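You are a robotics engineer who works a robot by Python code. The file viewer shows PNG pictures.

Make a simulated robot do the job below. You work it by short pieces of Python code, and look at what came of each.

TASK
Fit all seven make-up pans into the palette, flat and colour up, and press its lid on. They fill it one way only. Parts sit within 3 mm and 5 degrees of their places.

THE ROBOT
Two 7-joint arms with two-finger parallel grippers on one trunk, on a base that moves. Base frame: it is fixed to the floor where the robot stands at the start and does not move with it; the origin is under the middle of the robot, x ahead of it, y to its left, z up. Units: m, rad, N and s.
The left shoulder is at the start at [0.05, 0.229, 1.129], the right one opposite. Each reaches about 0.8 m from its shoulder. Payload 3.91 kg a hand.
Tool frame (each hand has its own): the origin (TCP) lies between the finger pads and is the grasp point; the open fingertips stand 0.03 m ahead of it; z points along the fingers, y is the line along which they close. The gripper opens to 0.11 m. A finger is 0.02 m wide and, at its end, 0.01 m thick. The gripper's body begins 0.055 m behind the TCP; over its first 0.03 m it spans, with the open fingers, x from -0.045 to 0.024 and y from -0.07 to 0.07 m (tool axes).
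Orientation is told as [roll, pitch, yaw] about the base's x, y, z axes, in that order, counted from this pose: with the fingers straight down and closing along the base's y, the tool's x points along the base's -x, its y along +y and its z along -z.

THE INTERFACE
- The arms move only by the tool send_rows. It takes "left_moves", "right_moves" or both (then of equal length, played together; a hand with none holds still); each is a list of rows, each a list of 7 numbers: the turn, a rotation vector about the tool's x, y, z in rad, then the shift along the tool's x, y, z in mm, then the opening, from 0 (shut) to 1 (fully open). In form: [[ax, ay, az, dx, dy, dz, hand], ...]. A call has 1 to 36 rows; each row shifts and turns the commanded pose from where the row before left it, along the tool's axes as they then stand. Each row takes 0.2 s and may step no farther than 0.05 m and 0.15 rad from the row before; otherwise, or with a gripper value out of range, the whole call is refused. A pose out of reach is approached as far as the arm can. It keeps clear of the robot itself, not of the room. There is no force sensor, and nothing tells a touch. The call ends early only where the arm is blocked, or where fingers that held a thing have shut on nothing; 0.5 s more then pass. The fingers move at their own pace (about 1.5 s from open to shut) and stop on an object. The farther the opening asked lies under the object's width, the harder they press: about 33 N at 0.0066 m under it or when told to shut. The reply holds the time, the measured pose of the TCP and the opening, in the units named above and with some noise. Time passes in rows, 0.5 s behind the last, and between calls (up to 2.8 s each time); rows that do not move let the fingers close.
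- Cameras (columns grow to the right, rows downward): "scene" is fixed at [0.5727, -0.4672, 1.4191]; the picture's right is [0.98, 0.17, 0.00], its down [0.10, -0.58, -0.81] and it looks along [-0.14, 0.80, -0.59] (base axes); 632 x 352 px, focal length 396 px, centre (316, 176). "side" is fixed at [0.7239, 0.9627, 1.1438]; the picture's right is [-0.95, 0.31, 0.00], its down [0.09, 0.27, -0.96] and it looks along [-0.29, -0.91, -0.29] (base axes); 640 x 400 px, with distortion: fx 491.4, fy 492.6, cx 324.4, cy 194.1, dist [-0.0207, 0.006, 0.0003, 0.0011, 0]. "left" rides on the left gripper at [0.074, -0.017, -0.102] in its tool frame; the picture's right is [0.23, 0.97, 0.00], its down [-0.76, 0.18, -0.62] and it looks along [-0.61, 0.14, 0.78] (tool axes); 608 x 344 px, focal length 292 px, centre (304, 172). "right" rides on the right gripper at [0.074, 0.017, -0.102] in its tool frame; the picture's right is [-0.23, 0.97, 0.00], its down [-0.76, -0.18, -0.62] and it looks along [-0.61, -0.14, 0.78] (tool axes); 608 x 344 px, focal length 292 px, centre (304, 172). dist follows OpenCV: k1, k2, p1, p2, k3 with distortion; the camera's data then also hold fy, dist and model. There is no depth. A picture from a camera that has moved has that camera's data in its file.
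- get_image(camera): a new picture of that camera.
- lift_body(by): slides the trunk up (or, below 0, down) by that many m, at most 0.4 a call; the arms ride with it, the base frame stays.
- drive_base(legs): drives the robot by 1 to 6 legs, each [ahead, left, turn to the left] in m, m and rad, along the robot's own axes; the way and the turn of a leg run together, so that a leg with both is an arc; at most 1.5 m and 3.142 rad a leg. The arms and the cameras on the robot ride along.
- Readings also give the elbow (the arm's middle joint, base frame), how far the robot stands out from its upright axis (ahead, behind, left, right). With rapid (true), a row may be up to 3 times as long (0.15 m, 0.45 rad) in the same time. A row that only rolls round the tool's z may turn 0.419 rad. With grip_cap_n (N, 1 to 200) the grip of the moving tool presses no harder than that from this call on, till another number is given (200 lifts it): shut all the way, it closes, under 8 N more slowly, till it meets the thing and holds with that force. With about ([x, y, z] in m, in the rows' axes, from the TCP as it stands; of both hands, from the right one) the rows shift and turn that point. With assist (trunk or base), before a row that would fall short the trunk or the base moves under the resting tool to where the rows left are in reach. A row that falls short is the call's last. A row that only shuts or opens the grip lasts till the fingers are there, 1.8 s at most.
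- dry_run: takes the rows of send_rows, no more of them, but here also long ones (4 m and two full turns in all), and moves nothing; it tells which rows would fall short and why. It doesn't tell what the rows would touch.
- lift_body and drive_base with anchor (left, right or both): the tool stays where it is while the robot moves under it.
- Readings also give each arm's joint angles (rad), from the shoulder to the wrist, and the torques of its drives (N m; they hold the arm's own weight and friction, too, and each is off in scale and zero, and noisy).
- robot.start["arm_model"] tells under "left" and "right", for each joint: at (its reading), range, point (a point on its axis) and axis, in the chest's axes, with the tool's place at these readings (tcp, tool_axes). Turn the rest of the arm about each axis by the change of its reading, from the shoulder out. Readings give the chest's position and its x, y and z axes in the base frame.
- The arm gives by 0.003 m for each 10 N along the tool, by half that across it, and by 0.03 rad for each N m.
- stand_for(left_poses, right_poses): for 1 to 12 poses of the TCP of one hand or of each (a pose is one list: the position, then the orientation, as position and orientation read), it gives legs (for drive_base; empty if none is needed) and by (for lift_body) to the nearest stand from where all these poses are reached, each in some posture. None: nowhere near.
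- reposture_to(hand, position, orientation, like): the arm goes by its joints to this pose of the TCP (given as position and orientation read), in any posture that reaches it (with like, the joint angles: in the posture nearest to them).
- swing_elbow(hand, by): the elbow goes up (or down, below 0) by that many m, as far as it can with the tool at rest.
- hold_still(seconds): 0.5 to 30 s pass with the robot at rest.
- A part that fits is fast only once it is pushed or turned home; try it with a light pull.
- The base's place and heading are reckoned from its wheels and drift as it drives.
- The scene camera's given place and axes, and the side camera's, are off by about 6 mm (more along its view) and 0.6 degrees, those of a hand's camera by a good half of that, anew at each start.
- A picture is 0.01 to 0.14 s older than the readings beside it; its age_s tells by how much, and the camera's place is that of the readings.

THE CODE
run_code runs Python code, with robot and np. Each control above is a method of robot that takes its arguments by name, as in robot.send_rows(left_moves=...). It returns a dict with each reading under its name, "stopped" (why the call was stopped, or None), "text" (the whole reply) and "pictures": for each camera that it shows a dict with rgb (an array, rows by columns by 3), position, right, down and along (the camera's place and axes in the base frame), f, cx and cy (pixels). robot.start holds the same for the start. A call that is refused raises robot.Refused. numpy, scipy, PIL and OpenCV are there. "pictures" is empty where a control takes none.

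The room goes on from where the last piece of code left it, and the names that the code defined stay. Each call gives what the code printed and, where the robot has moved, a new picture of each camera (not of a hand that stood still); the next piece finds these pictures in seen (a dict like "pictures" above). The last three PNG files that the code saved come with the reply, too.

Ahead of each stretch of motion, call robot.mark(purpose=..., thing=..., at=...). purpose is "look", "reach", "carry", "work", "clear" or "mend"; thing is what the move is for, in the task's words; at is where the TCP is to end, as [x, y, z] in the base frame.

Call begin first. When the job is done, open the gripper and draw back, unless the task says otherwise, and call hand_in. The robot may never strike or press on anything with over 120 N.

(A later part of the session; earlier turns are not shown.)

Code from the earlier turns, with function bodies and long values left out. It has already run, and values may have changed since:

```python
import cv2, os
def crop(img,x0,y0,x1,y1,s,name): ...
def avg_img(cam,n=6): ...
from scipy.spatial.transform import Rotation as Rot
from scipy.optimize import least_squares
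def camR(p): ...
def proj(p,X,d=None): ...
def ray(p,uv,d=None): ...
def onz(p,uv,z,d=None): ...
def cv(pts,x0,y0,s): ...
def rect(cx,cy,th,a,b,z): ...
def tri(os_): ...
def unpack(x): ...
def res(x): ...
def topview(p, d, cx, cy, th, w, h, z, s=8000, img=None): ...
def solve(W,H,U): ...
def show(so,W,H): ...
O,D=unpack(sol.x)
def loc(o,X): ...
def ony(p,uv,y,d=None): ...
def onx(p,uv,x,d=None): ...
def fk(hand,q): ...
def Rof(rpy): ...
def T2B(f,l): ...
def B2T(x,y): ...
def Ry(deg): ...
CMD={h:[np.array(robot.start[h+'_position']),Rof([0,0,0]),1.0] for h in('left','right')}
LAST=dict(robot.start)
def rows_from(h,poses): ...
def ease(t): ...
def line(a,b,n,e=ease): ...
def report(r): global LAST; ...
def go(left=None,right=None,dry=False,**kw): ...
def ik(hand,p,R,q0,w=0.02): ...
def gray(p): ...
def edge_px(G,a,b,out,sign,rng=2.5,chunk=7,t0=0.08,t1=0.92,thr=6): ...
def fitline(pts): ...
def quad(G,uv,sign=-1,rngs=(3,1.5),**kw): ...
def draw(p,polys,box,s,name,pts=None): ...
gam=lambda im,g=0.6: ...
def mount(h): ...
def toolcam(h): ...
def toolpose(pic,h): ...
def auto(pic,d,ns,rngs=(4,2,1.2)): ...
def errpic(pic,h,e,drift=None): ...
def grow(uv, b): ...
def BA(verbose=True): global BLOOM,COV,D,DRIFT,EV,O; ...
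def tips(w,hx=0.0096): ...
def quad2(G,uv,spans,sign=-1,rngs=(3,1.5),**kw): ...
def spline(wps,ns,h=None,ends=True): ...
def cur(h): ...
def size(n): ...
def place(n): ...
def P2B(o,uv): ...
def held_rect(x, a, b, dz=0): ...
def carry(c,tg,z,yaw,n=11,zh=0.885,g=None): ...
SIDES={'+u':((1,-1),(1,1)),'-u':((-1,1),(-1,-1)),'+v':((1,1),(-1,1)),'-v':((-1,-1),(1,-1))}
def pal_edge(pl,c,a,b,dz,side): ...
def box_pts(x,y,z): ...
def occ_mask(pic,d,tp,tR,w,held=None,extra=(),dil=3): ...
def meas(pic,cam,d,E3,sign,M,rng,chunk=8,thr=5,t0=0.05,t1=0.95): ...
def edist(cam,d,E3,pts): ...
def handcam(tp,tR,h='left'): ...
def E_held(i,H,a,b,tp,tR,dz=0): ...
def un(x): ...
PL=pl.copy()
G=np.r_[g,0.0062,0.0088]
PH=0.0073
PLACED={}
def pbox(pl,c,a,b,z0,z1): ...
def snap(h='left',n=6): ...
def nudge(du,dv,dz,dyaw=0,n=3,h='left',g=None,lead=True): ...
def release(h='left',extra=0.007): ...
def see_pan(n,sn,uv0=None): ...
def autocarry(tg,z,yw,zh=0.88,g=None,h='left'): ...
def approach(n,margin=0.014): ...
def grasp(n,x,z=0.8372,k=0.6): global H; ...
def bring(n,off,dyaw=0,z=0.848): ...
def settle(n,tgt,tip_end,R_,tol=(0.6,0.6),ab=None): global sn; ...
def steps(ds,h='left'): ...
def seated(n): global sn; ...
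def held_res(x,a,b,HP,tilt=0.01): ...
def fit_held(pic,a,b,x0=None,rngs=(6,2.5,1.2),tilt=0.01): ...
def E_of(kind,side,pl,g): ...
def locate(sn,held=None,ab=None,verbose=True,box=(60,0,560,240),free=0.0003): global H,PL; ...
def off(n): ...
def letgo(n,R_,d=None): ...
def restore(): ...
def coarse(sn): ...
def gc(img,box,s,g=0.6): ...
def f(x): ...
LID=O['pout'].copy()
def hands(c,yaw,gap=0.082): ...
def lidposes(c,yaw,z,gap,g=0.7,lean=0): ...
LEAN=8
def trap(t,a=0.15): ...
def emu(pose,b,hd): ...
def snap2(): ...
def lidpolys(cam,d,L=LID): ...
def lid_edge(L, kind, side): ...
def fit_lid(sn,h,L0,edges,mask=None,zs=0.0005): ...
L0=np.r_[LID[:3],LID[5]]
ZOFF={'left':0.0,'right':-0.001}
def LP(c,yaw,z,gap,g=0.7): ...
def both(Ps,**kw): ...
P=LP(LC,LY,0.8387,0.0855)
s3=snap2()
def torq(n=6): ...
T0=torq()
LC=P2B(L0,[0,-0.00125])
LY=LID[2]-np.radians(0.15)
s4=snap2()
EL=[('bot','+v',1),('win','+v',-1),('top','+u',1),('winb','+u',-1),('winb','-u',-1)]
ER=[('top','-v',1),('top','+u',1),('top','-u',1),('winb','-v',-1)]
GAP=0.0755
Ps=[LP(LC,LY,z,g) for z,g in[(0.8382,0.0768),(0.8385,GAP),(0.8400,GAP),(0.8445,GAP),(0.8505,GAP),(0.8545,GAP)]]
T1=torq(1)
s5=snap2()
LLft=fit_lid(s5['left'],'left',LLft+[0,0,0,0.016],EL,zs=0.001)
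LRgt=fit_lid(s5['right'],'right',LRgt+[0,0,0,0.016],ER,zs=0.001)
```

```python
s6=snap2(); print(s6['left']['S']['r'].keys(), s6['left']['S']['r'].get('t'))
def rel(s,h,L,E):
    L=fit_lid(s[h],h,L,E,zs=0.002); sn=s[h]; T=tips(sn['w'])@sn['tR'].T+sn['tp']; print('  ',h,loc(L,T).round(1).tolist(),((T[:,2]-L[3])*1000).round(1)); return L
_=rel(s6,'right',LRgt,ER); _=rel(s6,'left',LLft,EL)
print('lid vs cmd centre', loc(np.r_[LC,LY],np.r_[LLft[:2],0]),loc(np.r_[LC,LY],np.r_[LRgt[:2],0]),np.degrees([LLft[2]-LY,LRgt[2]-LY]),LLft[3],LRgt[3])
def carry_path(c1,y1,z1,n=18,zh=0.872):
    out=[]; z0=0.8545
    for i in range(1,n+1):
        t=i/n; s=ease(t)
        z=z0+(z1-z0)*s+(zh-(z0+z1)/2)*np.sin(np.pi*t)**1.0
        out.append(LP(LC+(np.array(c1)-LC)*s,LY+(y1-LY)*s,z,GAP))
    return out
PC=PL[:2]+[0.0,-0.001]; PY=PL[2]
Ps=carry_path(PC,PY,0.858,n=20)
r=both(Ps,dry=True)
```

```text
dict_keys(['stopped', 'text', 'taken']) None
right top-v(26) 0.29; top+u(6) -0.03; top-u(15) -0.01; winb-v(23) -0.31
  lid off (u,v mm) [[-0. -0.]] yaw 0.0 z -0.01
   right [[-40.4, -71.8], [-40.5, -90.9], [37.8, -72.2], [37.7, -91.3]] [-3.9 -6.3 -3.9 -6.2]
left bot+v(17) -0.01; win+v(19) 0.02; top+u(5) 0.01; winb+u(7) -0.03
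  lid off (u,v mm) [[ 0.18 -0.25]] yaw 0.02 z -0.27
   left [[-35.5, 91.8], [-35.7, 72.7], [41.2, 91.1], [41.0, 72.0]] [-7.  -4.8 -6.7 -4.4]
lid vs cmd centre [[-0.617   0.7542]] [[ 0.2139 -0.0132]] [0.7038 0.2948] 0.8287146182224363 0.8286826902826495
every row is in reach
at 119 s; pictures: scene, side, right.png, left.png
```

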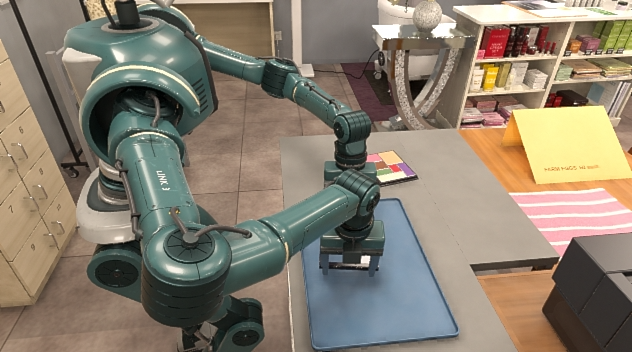

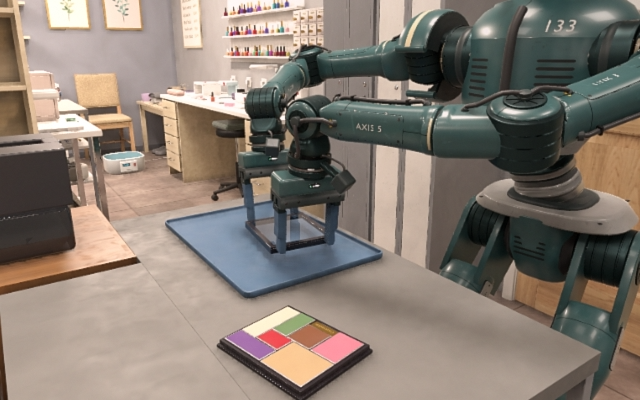

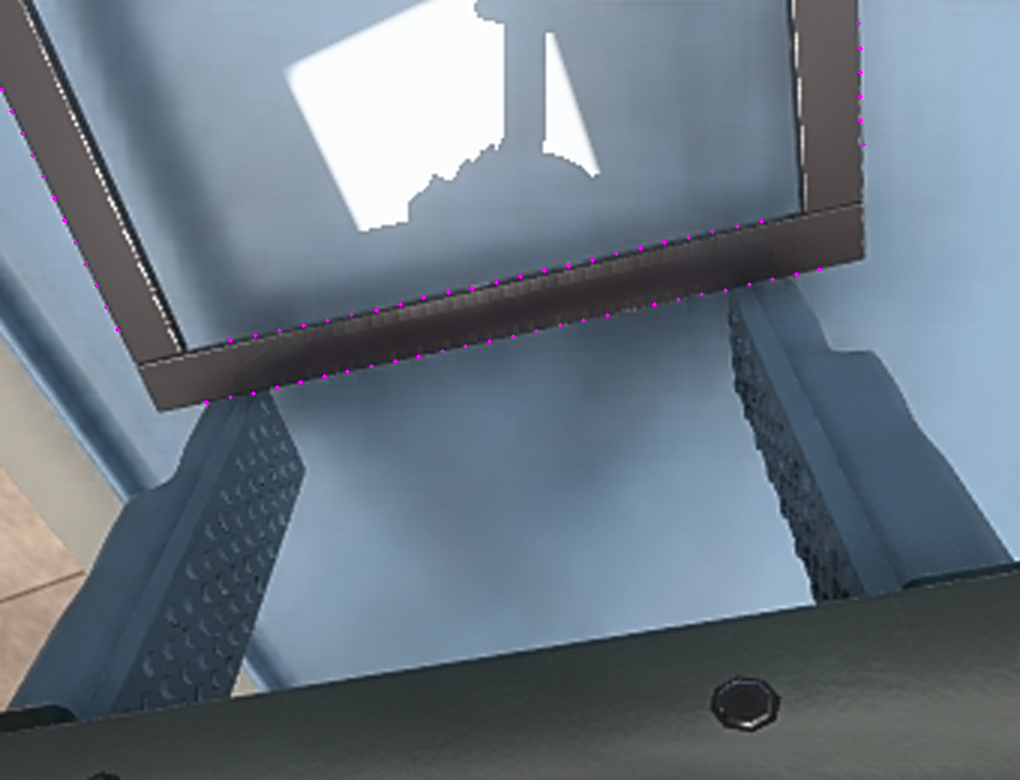

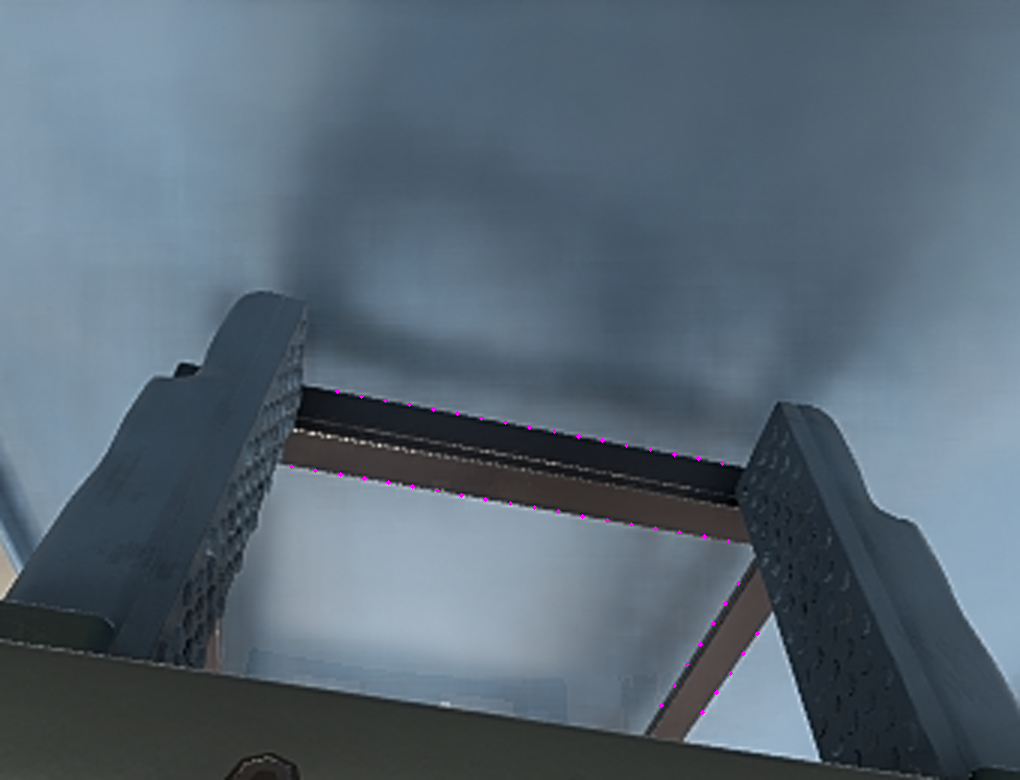

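```python
def tipz(s,h,L,E):
    L=fit_lid(s[h],h,L,E,zs=0.003); sn=s[h]; T=tips(sn['w'])@sn['tR'].T+sn['tp']; return ((T[:,2]-L[3])*1000).mean()
za=tipz(s6,'right',LRgt,ER)
r=robot.hold_still(seconds=0.5); report(r)
s7=snap2(); zb=tipz(s7,'right',LRgt,ER); print(za,zb)
for h in('left','right'):
    a=s6[h]['S']['f32'].mean(2); b=s7[h]['S']['f32'].mean(2)
    box=(slice(125,180),slice(240,370)) if h=='left' else (slice(75,135),slice(235,370))
    gy=np.gradient(a,axis=0)[box]; print(h,'shift px',(-(b-a)[box]*gy).sum()/(gy*gy).sum())
if abs(zb-za)<0.12:
    PY=PL[2]-np.radians(0.4)
    r=both(carry_path(PC,PY,0.858,n=20))
    s8=snap2()
    crop(s8['side']['rgb'],210,280,380,400,6,'b.png')
    crop(s8['left']['S']['rgb'],130,0,470,260,3,'left.png');crop(s8['right']['S']['rgb'],100,0,470,260,3,'right.png')
```

```text
right top-v(26) 0.29; top+u(6) -0.03; top-u(15) -0.01; winb-v(23) -0.31
  lid off (u,v mm) [[-0. -0.]] yaw 0.0 z -0.01
t 119.3 stopped None chest [0.0578, 0.2137, 1.1266] base [0.0595, 0.2149, 0.429]
  left [0.5177, 0.2189, 0.8546] [0.004, -0.117, -1.432] w 0.0767 err mm [0.4 6.4 0.4] mrad [23. -1.  4.] 
    q [1.274, -0.3, -1.457, 1.025, 1.283, -1.491, -0.562] tq [17.48, -7.63, 6.51, 3.6, 1.41, 2.95, 0.09] elbow [0.3052, 0.4585, 1.0426]
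  right [0.5381, 0.0494, 0.8543] [0.001, 0.123, -1.436] w 0.0783 err mm [-0.7 -5.2  1.1] mrad [-16.  -3.  -1.] 
    q [1.154, 1.415, -1.403, 2.044, -1.663, 1.283, -0.656] tq [9.43, -0.97, 6.83, 4.0, 1.26, -2.95, 0.05] elbow [0.3849, -0.2226, 1.1037]
right top-v(27) 0.25; top+u(6) -0.03; top-u(15) -0.01; winb-v(23) -0.25
  lid off (u,v mm) [[0.17 0.08]] yaw -0.02 z 0.13
-5.0533030139733315 -5.105112373179899
left shift px -0.11182632
right shift px -0.17084838
t 123.6 stopped None chest [0.059, 0.2136, 1.1263] base [0.0595, 0.2149, 0.429]
  left [0.564, 0.5385, 0.8579] [0.006, -0.124, -1.073] w 0.0767 err mm [-1.1  5.9  0.2] mrad [17.  2. -2.] 
    q [1.319, 0.236, -1.337, 0.949, 1.36, -1.477, -0.82] tq [24.49, -5.63, 6.1, 3.83, 1.65, 2.02, -0.05] elbow [0.2587, 0.6151, 1.054]
  right [0.6434, 0.388, 0.8588] [-0.002, 0.122, -1.072] w 0.0783 err mm [ 1.8 -4.8  2.1] mrad [-16.  -7.  -2.] 
    q [1.384, 0.199, -1.461, 0.836, -1.651, 1.438, -1.018] tq [19.51, -5.05, 6.57, 3.8, 1.43, -1.74, 0.14] elbow [0.4916, 0.1153, 1.0691]
at 124 s; pictures: scene, right, left, side, b.png, left.png, right.png
```

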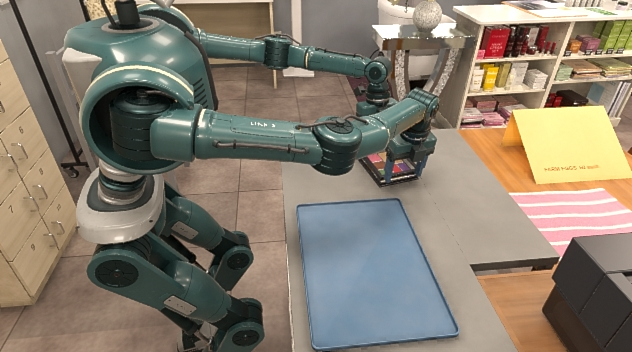

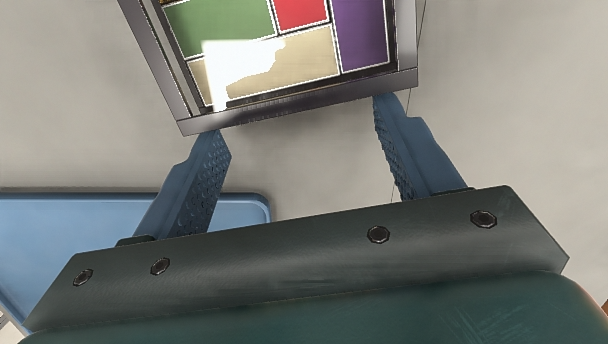

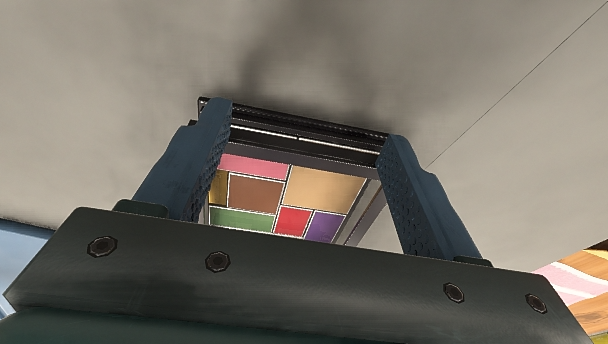

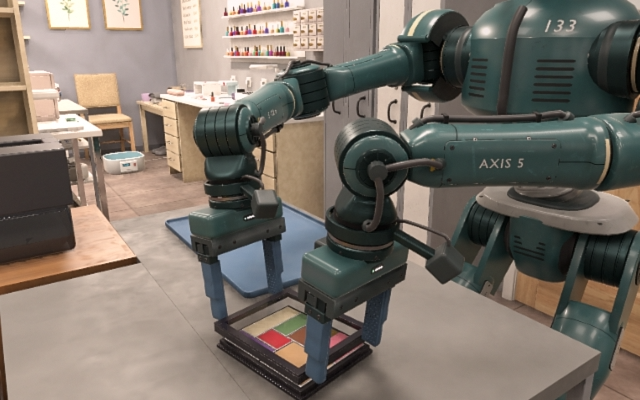

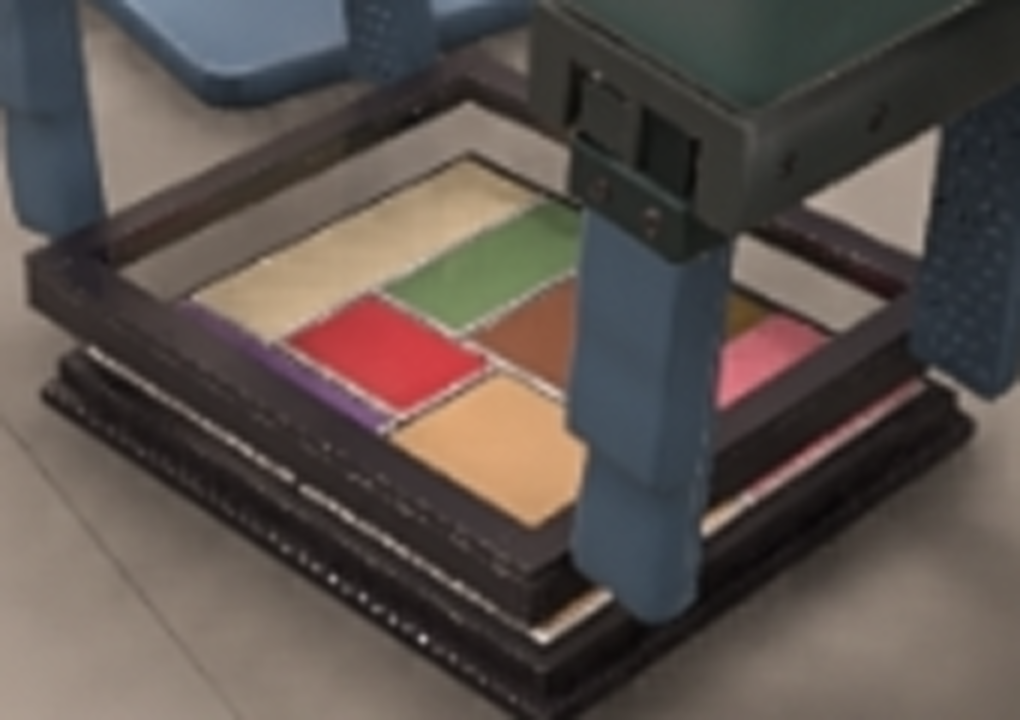

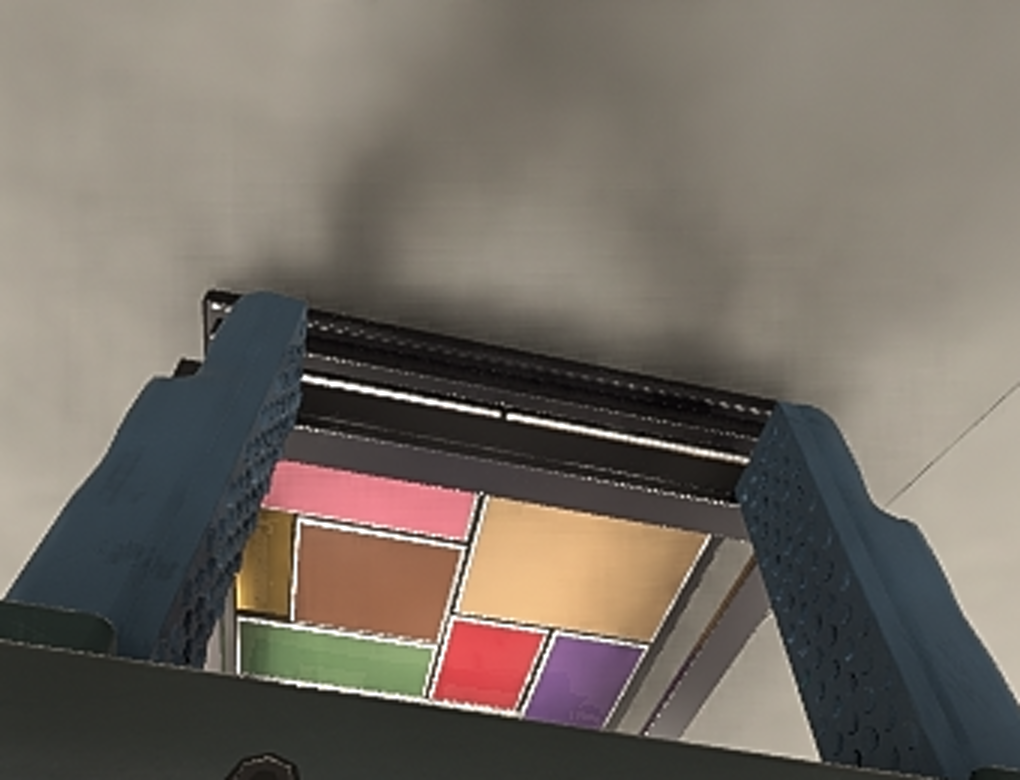

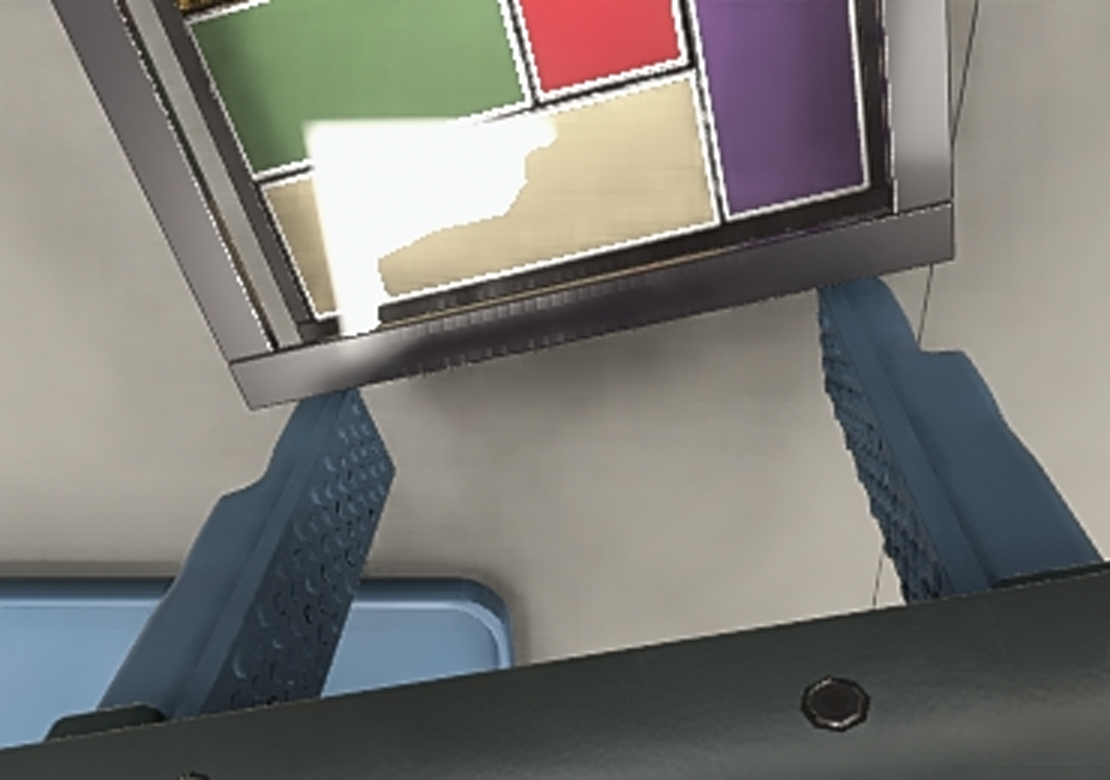

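```python
LD=np.array([0.1172,0.1432,0.0083,0.012,0.003])
def lidE(X,ld,kind,side):
    # X: u,v,z(top over rim),rx,ry,rz in palette axes
    a,b,dz={'top':(ld[0],ld[1],0),'bot':(ld[0],ld[1],-ld[3]),'win':(ld[0]-2*ld[2],ld[1]-2*ld[2],0),'winb':(ld[0]-2*ld[2],ld[1]-2*ld[2],-ld[4]),'skin':(ld[0]-0.004,ld[1]-0.004,-ld[3])}[kind]
    E=pal_edge([0,0,0,0],(0,0),a,b,dz,side)@Rot.from_rotvec(X[3:6]).as_matrix().T+X[:3]
    return np.array([[*P2B(PL,e[:2]),PL[3]+e[2]] for e in E])
def lidC(X,ld,kind): return np.array([lidE(X,ld,kind,s)[0] for s in('+u','+v','-u','-v')])
def lidmask(cam,d,X,ld,shape,dil=2):
    M=np.zeros(shape,np.uint8)
    for s in SIDES:
        for ks in(('top','win','winb'),('top','bot','skin')):
            Q=np.vstack([lidE(X,ld,k,s)[:2] for k in ks]); cv2.fillConvexPoly(M,cv2.convexHull(np.round(proj(cam,Q,d)-.5).astype(np.int32)),1)
    return cv2.dilate(M,np.ones((2*dil+1,2*dil+1),np.uint8))
def fingmask(cam,d,shape,s,poses,v,dil=3):
    M=np.zeros(shape,np.uint8)
    for h in poses:
        if v!='side' and v!=h: continue
        tp,tR=poses[h]; w=s[h]['w']; hs=[]
        for q in(-1,1):
            hs.append(box_pts([-.01,.01],[q*w/2,q*(w/2+.011)],[.0305,.005])); hs.append(box_pts([-.0105,.0105],[q*w/2,q*(w/2+.019)],[.007,-.05]))
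        if v=='side': hs.append(box_pts([-.047,.027],[-.072,.072],[-.04,-.2]))
        for Q in hs: cv2.fillConvexPoly(M,cv2.convexHull(np.round(proj(cam,Q@tR.T+tp,d)-.5).astype(np.int32)),1)
    if v=='left': cv2.fillConvexPoly(M,np.array([[0,195],[608,275],[608,344],[0,344]]),1)
    if v=='right': M|=cv2.erode((s[v]['S']['rgb'].min(2)>232).astype(np.uint8),np.ones((4,4),np.uint8)); dil=5
    return cv2.dilate(M,np.ones((2*dil+1,2*dil+1),np.uint8))
LEDG={'left':[('win','+v',-1),('top','+u',1),('winb','+u',-1),('bot','+v',1)],
      'right':[('top','-v',1),('top','+u',1),('top','-u',1),('winb','-u',-1)],
      'side':[('top','-v',1),('top','-u',1),('skin','-v',-1),('skin','-u',-1),('win','+u',-1),('win','+v',-1),('bot','+u',1),('bot','+v',1)]}
def lidloc(s,X0,edges=LEDG,rngs=(4,3,2,1.2,1.2),off0=None):
    pn=list(PLACED)
    x=np.r_[X0,np.zeros(12) if off0 is None else off0,LD,np.concatenate([PLACED[n] for n in pn]),0.3,0.3]; xi=x.copy(); xi[6:18]=0
    def un(x):
        ps={h:(s[h]['tp']+x[6+6*i:9+6*i],Rot.from_rotvec(x[9+6*i:12+6*i]).as_matrix()@s[h]['tR']) for i,h in enumerate(('left','right'))}
        cams={h:handcam(*ps[h],h) for h in ps}; cams['side']=s['side']
        return x[:6],ps,cams,x[18:23],{n:x[23+3*i:26+3*i] for i,n in enumerate(pn)}
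    def EE(k,sd,st):
        if k in st[4]: return pal_edge(PL,st[4][k],*size(k),PH-G[2],sd)
        if k=='base': return E_of(k,sd,PL,G)
        return lidE(st[0],st[3],k,sd)
    for rng in rngs:
        st=un(x); X,ps,cams,ld,pp=st; FE=[]
        for v in('left','right','side'):
            pic=s[v] if v=='side' else s[v]['S']; sh=pic['rgb'].shape[:2]
            Mf=fingmask(cams[v],D[v],sh,s,ps,v); Ml=np.maximum(Mf,lidmask(cams[v],D[v],X,ld,sh))
            if v!='side':
                for n in pn:
                    for sd in SIDES:
                        pts=meas(pic,cams[v],D[v],EE(n,sd,st),-1,Ml,min(rng,3),thr=10)
                        if len(pts)>=2: FE.append((v,n,sd,pts))
            for k,sd,sg in edges[v]:
                pts=meas(pic,cams[v],D[v],EE(k,sd,st),sg,Mf,min(rng,2.5) if v=='side' else rng,thr=8,chunk=6 if v=='side' else 8)
                if len(pts)>=2: FE.append((v,k,sd,pts))
        def f(x,show=False):
            st=un(x); r=[]; o=[]
            for v,k,sd,pts in FE:
                e=edist(st[2][v],D[v],EE(k,sd,st),pts)-((x[-2] if v=='left' else x[-1]) if k in pn else 0)
                o.append(f'{v[0]}:{k}{sd}({len(e)}) {e.mean():.2f}'); r+=list(e/0.25/np.sqrt(max(1,len(e)/3)))
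            if show: print('; '.join(o))
            return np.r_[r,(x[:6]-xi[:6])/[.005,.005,.005,.02,.02,.02],(x[6:18]-xi[6:18])/np.tile([.002,.002,.001,.003,.003,.004],2),(x[18:23]-xi[18:23])/[.0004,.0004,.0003,.0003,.0003],(x[23:-2]-xi[23:-2])/np.tile([.0002,.0002,.004],len(pn)),(x[-2:]-0.3)/0.2]
        x=least_squares(f,x,loss='soft_l1',x_scale='jac',max_nfev=8).x
    f(x,True); X,ps,cams,ld,pp=un(x)
    print('cam offs',(x[6:18]*1000).round(1),'lid dims',(ld*1000).round(2),'bias',x[-2:].round(2))
    B=lidC(X,ld,'bot'); print('LID u,v',(loc(PL,B).mean(0)).round(2),'tilt/yaw deg',np.degrees(X[3:]).round(2),'bottom over rim (+u-v,+u+v,-u+v,-u-v)',((B[:,2]-PL[3])*1000).round(2))
    for h in ps:
        T=tips(s[h]['w'])@ps[h][1].T+ps[h][0]; print('  ',h,'tips',loc(PL,T).round(1).tolist(),((T[:,2]-PL[3]-X[2])*1000).round(1))
    for v,box,sc in(('left',(170,70,430,260),4),('right',(100,0,440,160),3),('side',(205,285,385,400),6)):
        pic=s[v] if v=='side' else s[v]['S']; draw(pic,[],box,sc,v+'.png',pts=[p for vv,k,sd,pts in FE if vv==v for p in pts])
    lidloc.x=x
    return X
X0=np.array([0,0,0.8322-PL[3],0,0,0])
for v,box,sc in(('left',(170,70,430,260),4),('right',(100,0,440,160),3),('side',(205,285,385,400),6)):
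    cam=s8[v] if v=='side' else handcam(s8[v]['tp'],s8[v]['tR'],v); pic=s8[v] if v=='side' else s8[v]['S']
    polys=[proj(cam,lidC(X0,LD,k),D[v]) for k in('top','win','bot')]+[proj(cam,np.array([pal_edge(PL,PLACED[n],*size(n),PH-G[2],sd)[0] for sd in('+u','+v','-u','-v')]),D[v]) for n in PLACED]
    draw(pic,polys,box,sc,v+'.png')
```

```text
at 124 s; pictures: left.png, right.png, side.png
```

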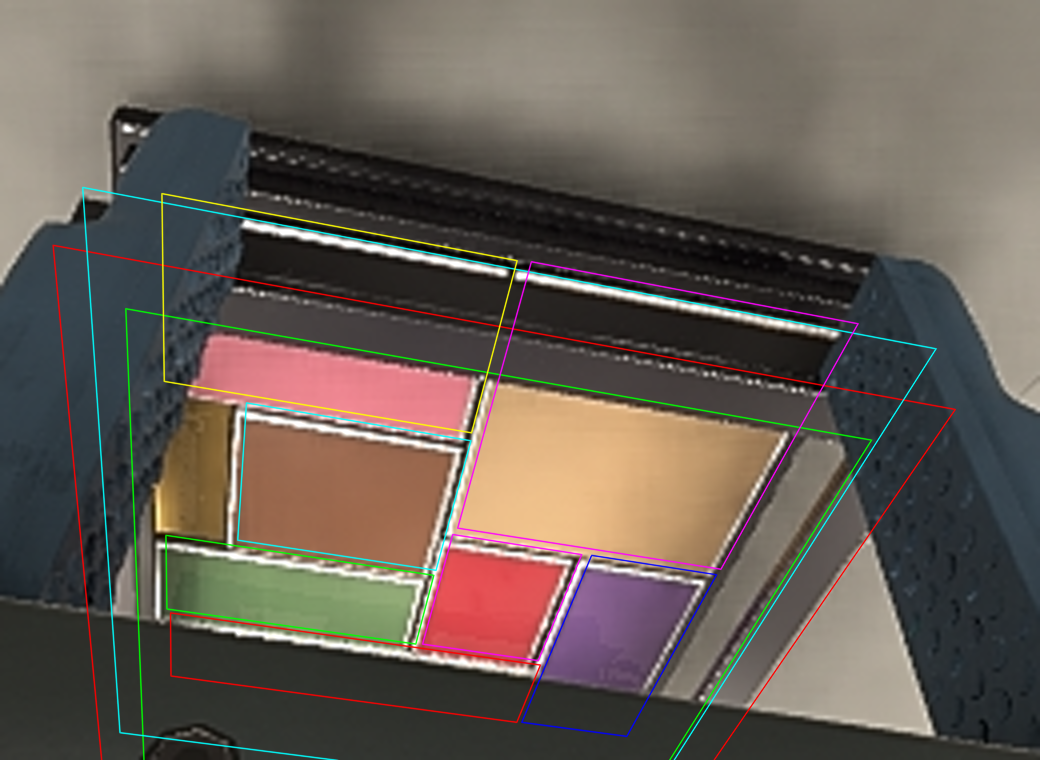

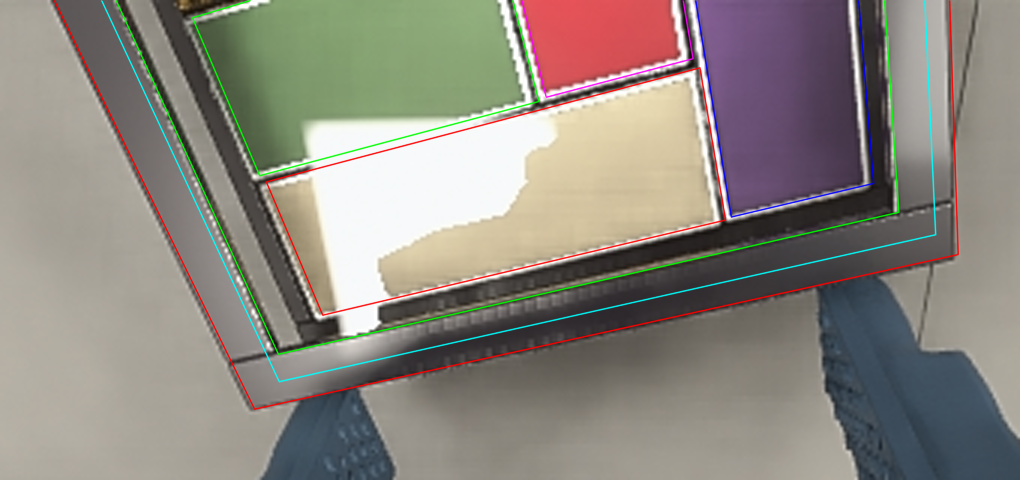

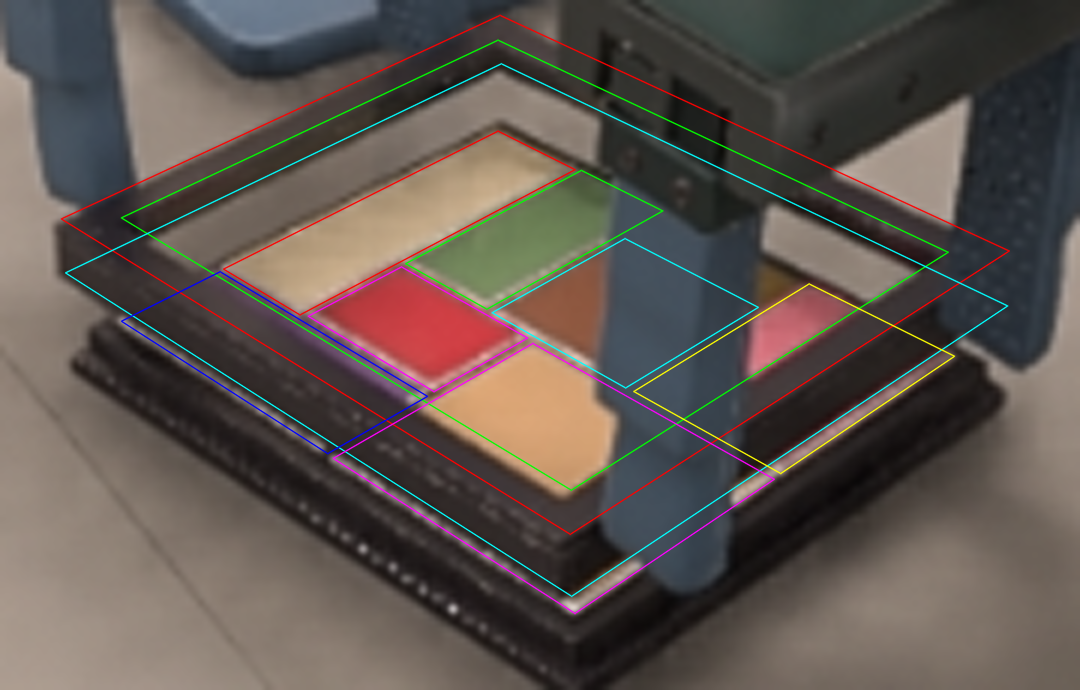

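```python
off0=np.r_[P2B([0,0,PL[2]],[0.0011,0.0028]),0,0,0,0,P2B([0,0,PL[2]],[0.0009,0.0003]),0,0,0,0]
X1=lidloc(s8,X0+[0.0007,0,0,0,0,0],off0=off0,rngs=(2.5,2,1.2,1.2))
```

```text
l:tan+u(4) 0.04; l:tan-u(4) 0.05; l:tan-v(7) -0.07; l:pink-v(7) 0.03; l:purple+u(3) 0.07; l:purple-u(3) 0.12; l:purple+v(3) -0.07; l:green-u(2) -0.10; l:green+v(7) -0.05; l:brown+u(3) 0.05; l:brown-u(3) 0.00; l:brown+v(6) -0.05; l:red+u(3) 0.01; l:red-u(3) -0.02; l:red+v(3) -0.04; l:win+v(19) -0.06; l:top+u(4) -0.18; l:winb+u(6) 0.07; l:bot+v(18) 0.15; r:purple+u(6) -0.08; r:purple-u(7) -0.10; r:purple-v(5) -0.01; r:cream+u(5) -0.20; r:cream-u(5) -0.18; r:cream+v(6) 0.31; r:cream-v(12) 0.25; r:green+u(3) 0.02; r:green-u(6) 0.05; r:red-u(3) 0.03; r:red-v(5) 0.01; r:top-v(18) 0.01; r:top+u(5) 0.07; r:top-u(15) 0.07; r:winb-u(12) -0.05; s:top-v(5) -0.06; s:skin-v(6) 0.04; s:win+u(11) 0.18; s:win+v(5) -0.04; s:bot+u(15) -0.20; s:bot+v(6) -0.15
cam offs [ 0.5  2.1 -0.3  3.8  0.5  1.4  0.8  0.6 -1.   0.3  0.6  0.7] lid dims [117.31 143.44   8.36  11.71   3.  ] bias [0.34 0.32]
LID u,v [0.99 0.08] tilt/yaw deg [-0.04  0.49 -0.28] bottom over rim (+u-v,+u+v,-u+v,-u-v) [11.63 11.53 12.53 12.63]
   left tips [[-35.2, 92.2], [-35.3, 73.1], [41.5, 91.7], [41.4, 72.6]] [-5.5 -3.2 -5.  -2.7]
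   right tips [[-39.9, -71.6], [-40.1, -90.6], [38.4, -72.2], [38.2, -91.2]] [-3.2 -5.5 -3.4 -5.7]
at 124 s; pictures: left.png, right.png, side.png
```

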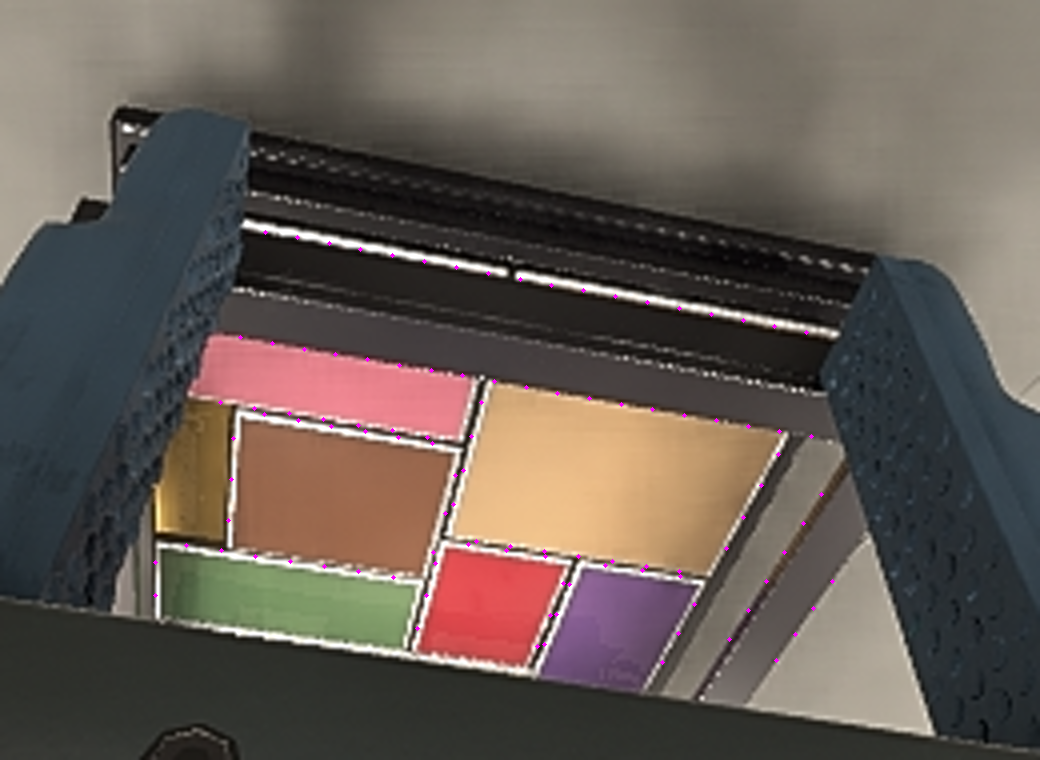

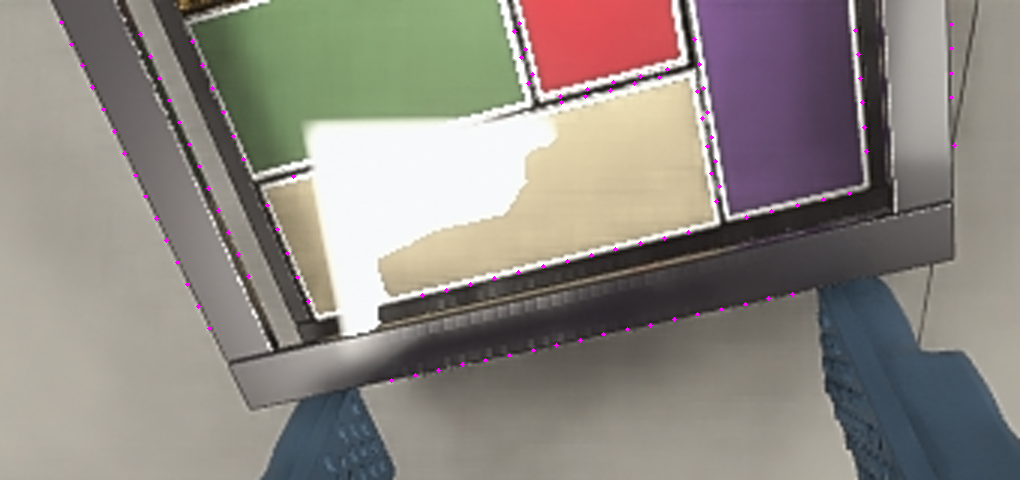

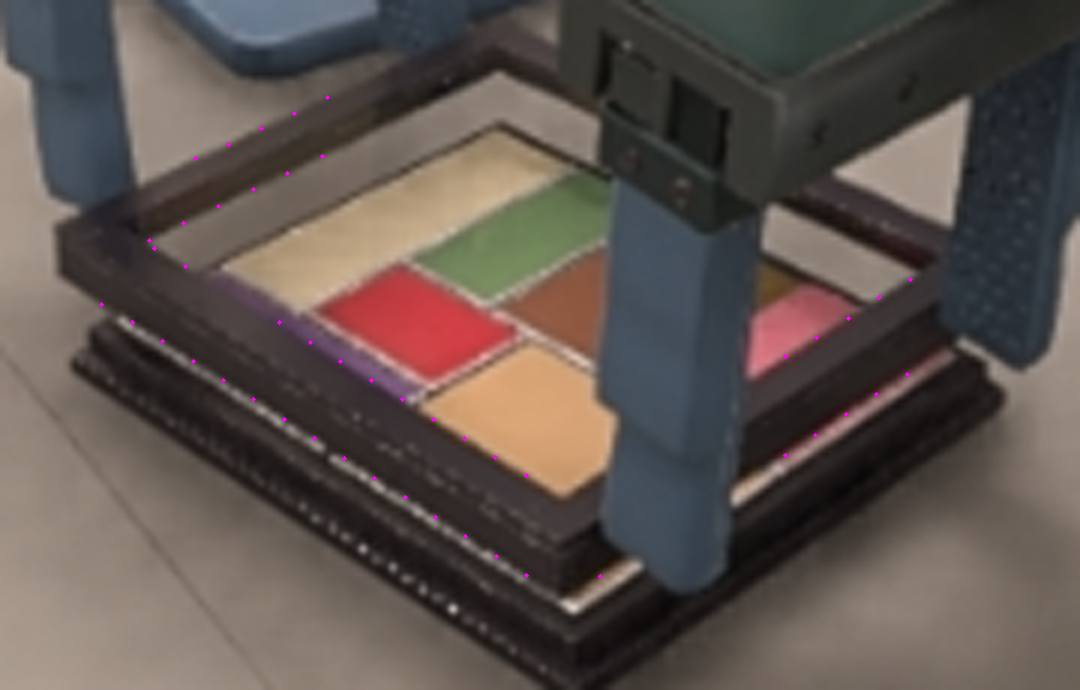

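```python
def rigid(ds,X):
    """ds: list of (du,dv,dz mm, rx,ry,rz deg, dgap mm) in palette axes from the present command"""
    Rp=Rot.from_rotvec([0,0,PL[2]]).as_matrix(); c=np.r_[P2B(PL,X[:2]),PL[3]+X[2]-0.008]; out=[]
    for d in ds:
        d=np.r_[d,np.zeros(7)][:7]; Rr=Rot.from_rotvec(Rp@np.radians(d[3:6])).as_matrix()
        out.append({h:[c+Rr@(CMD[h][0]-c)+Rp@(d[:3]+[0,sg*d[6],0])/1000,Rr@CMD[h][1],CMD[h][2]] for h,sg in(('left',1),('right',-1))})
    return out
LD=(LD+lidloc.x[18:23])/2
d=np.array([-1.0,-0.05,-9.7,0,-0.4,0.28])
r=both(rigid([d*np.r_[[ease(min(1,i/3))]*2,ease(i/4),[ease(min(1,i/3))]*3] for i in range(1,5)],X1))
s9=snap2()
X2=lidloc(s9,X1+np.r_[d[:3]/1000,np.radians(d[3:])],off0=lidloc.x[6:18],rngs=(2.5,2,1.2,1.2),edges={'left':LEDG['left'][:3],'right':LEDG['right'][:3],'side':LEDG['side'][:2]+LEDG['side'][4:6]})
```

```text
t 124.7 stopped None chest [0.059, 0.2134, 1.1263] base [0.0595, 0.2149, 0.429]
  left [0.5619, 0.5374, 0.8494] [0.009, -0.126, -1.07] w 0.077 err mm [-1.8  5.7  1.4] mrad [13.  5. -4.] 
    q [1.302, 0.236, -1.34, 0.951, 1.349, -1.459, -0.817] tq [24.72, -5.82, 6.63, 3.14, 1.56, 2.22, -0.04] elbow [0.2559, 0.6141, 1.0499]
  right [0.6425, 0.3857, 0.8485] [0.008, 0.122, -1.069] w 0.0783 err mm [ 1.6 -6.6  1.5] mrad [-15.  -9.  -5.] 
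    q [1.368, 0.208, -1.466, 0.85, -1.66, 1.417, -1.016] tq [18.36, -5.2, 6.28, 3.84, 1.55, -1.64, 0.04] elbow [0.4927, 0.1143, 1.068]
l:tan+u(5) 0.04; l:tan-u(5) 0.06; l:tan-v(7) -0.06; l:pink+u(2) 0.07; l:pink-v(8) 0.02; l:purple+v(3) -0.08; l:green+v(6) -0.06; l:brown+u(3) 0.04; l:brown-u(3) 0.01; l:brown+v(6) -0.02; l:red+v(3) 0.02; l:win+v(19) 0.05; l:top+u(5) -0.08; l:winb+u(6) 0.00; r:purple+u(3) -0.12; r:purple-u(8) -0.08; r:purple-v(5) -0.02; r:cream+u(6) -0.14; r:cream-u(5) -0.12; r:cream+v(7) 0.14; r:cream-v(14) 0.10; r:green+u(3) 0.08; r:green-u(6) 0.09; r:green-v(3) -0.00; r:red-u(3) 0.02; r:red-v(6) 0.03; r:top-v(16) 0.00; r:top+u(6) 0.06; r:top-u(15) 0.02; s:top-v(5) -0.03; s:win+u(13) -0.02; s:win+v(4) -0.12
cam offs [ 0.8  2.  -0.6  3.8 -0.1  3.8  0.8  1.5 -0.5 -0.2 -0.8  1.9] lid dims [117.58 143.29   8.35  11.85   2.97] bias [0.33 0.3 ]
LID u,v [ 0.11 -0.7 ] tilt/yaw deg [-0.33 -0.02 -0.09] bottom over rim (+u-v,+u+v,-u+v,-u-v) [3.49 2.66 2.63 3.46]
   left tips [[-36.8, 91.6], [-36.9, 72.6], [40.2, 91.5], [40.1, 72.4]] [-5.9 -3.6 -5.1 -2.8]
   right tips [[-40.7, -72.3], [-40.7, -91.3], [37.6, -72.6], [37.6, -91.7]] [-3.1 -5.4 -2.4 -4.8]
at 125 s; pictures: scene, right, left, side, left.png, right.png, side.png
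```

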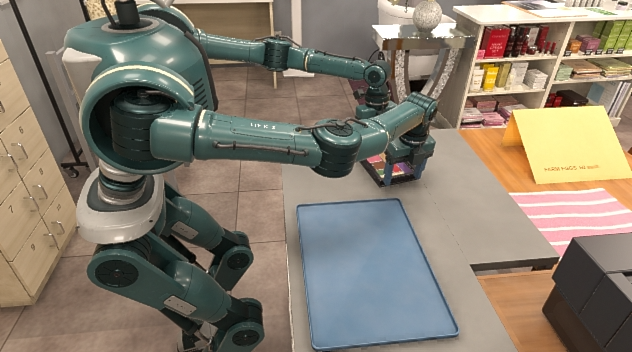

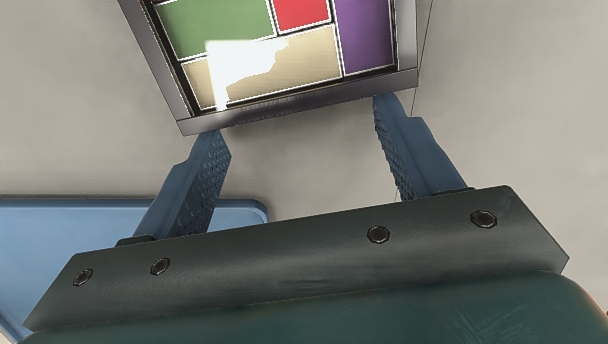

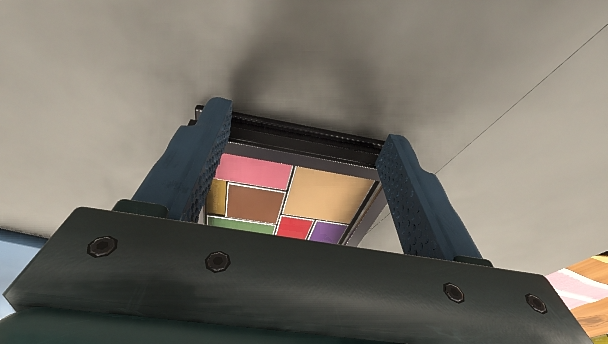

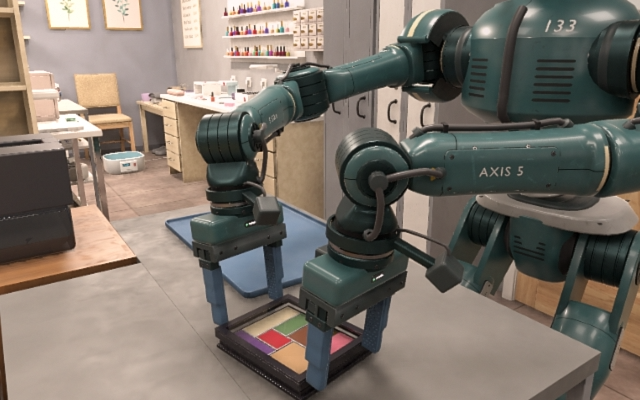

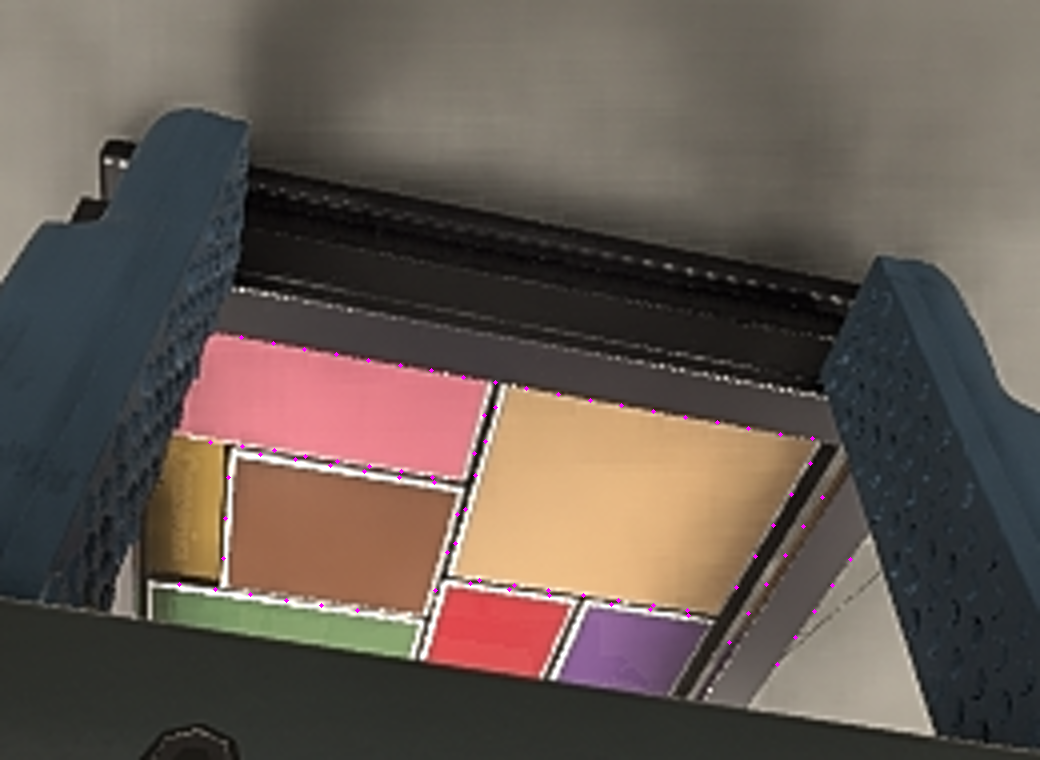

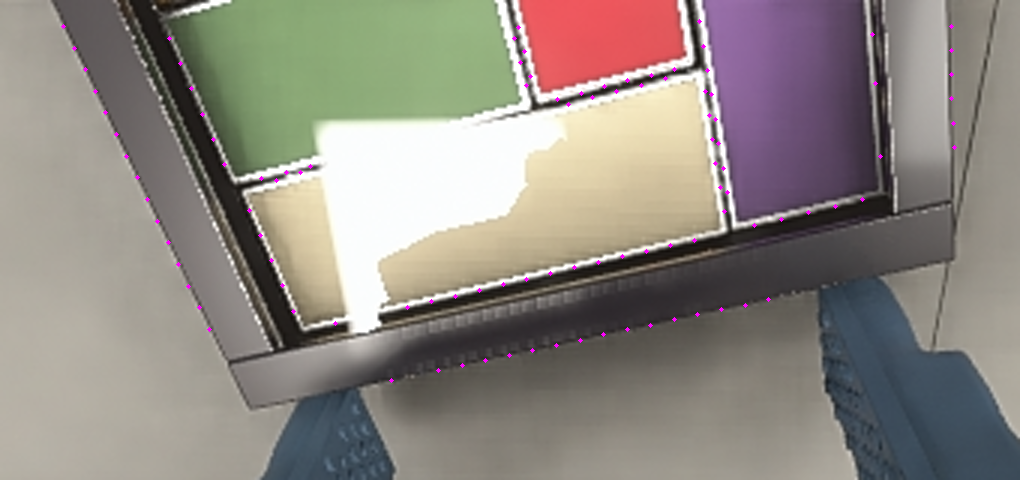

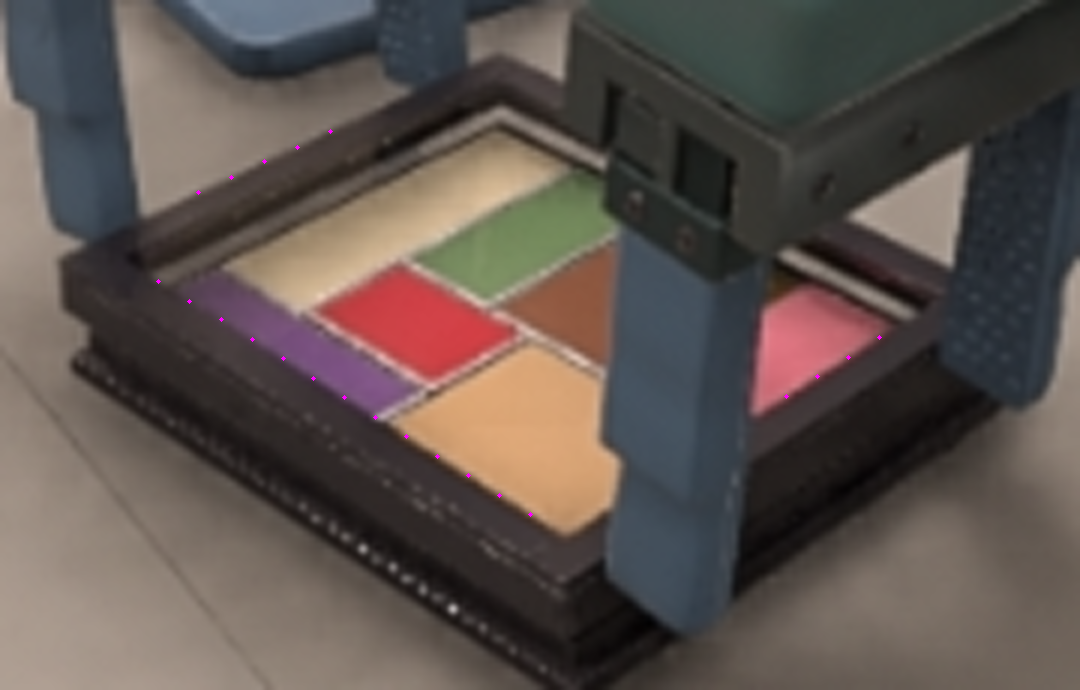

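```python
E2={'left':LEDG['left'][:3],'right':LEDG['right'][:3],'side':LEDG['side'][:2]+LEDG['side'][4:6]}
r=both(rigid([(-0.05,0.45,-0.6,0.15,0,0.05),(-0.1,0.7,-1.9,0.25,0,0.08),(-0.1,0.7,-3.7,0.25,0,0.08),(-0.1,0.7,-5.3,0.25,0,0.08)],X2))
s10=snap2()
X3=lidloc(s10,np.r_[0,0,X2[2]-0.0045,0,0,0],off0=lidloc.x[6:18],rngs=(3,2,1.2,1.2),edges=E2)
```

```text
t 125.9 stopped None chest [0.0589, 0.2135, 1.1263] base [0.0595, 0.2149, 0.429]
  left [0.563, 0.538, 0.8435] [0.012, -0.118, -1.063] w 0.0769 err mm [-0.2  5.9  0.5] mrad [17.  4.  2.] 
    q [1.297, 0.232, -1.346, 0.949, 1.339, -1.452, -0.81] tq [24.56, -6.22, 6.07, 3.71, 1.69, 2.36, 0.03] elbow [0.2547, 0.6151, 1.0476]
  right [0.6441, 0.3869, 0.8442] [0.008, 0.123, -1.066] w 0.078 err mm [ 3.5 -5.9  2.9] mrad [-18. -11.  -3.] 
    q [1.361, 0.197, -1.468, 0.827, -1.662, 1.407, -1.03] tq [18.87, -4.77, 6.41, 4.45, 1.56, -1.74, 0.05] elbow [0.4924, 0.1164, 1.0643]
l:tan-u(5) 0.04; l:tan-v(7) -0.06; l:pink+u(3) 0.05; l:pink-v(8) 0.02; l:purple+v(3) -0.04; l:brown+u(3) 0.01; l:brown-u(3) 0.01; l:brown+v(6) -0.02; l:red+v(3) 0.00; l:win+v(18) 0.01; l:top+u(4) 0.07; l:winb+u(7) -0.10; r:purple-u(9) -0.02; r:cream+u(6) -0.11; r:cream-u(3) -0.09; r:cream+v(7) 0.04; r:green+u(4) -0.01; r:red+u(2) 0.16; r:red-u(3) 0.12; r:red-v(6) 0.03; r:top-v(17) 0.00; r:top+u(6) 0.03; r:top-u(15) 0.02; s:top-v(6) -0.01; s:win+u(13) 0.04
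cam offs [-0.3  2.1 -0.9  0.8 -1.   2.2  0.1  2.1 -0.  -1.3  1.1  2.2] lid dims [118.03 143.46   9.06  11.85   4.52] bias [0.33 0.42]
LID u,v [0.43 0.04] tilt/yaw deg [-0.27  1.94  0.06] bottom over rim (+u-v,+u+v,-u+v,-u-v) [-3.45 -4.13 -0.15  0.53]
   left tips [[-36.8, 92.3], [-36.8, 73.3], [40.1, 92.5], [40.1, 73.5]] [-6.2 -4.  -5.2 -2.9]
   right tips [[-38.9, -71.7], [-38.9, -90.8], [39.1, -71.8], [39.1, -90.9]] [-3.9 -6.3 -3.4 -5.8]
at 126 s; pictures: scene, right, left, side, left.png, right.png, side.png
```

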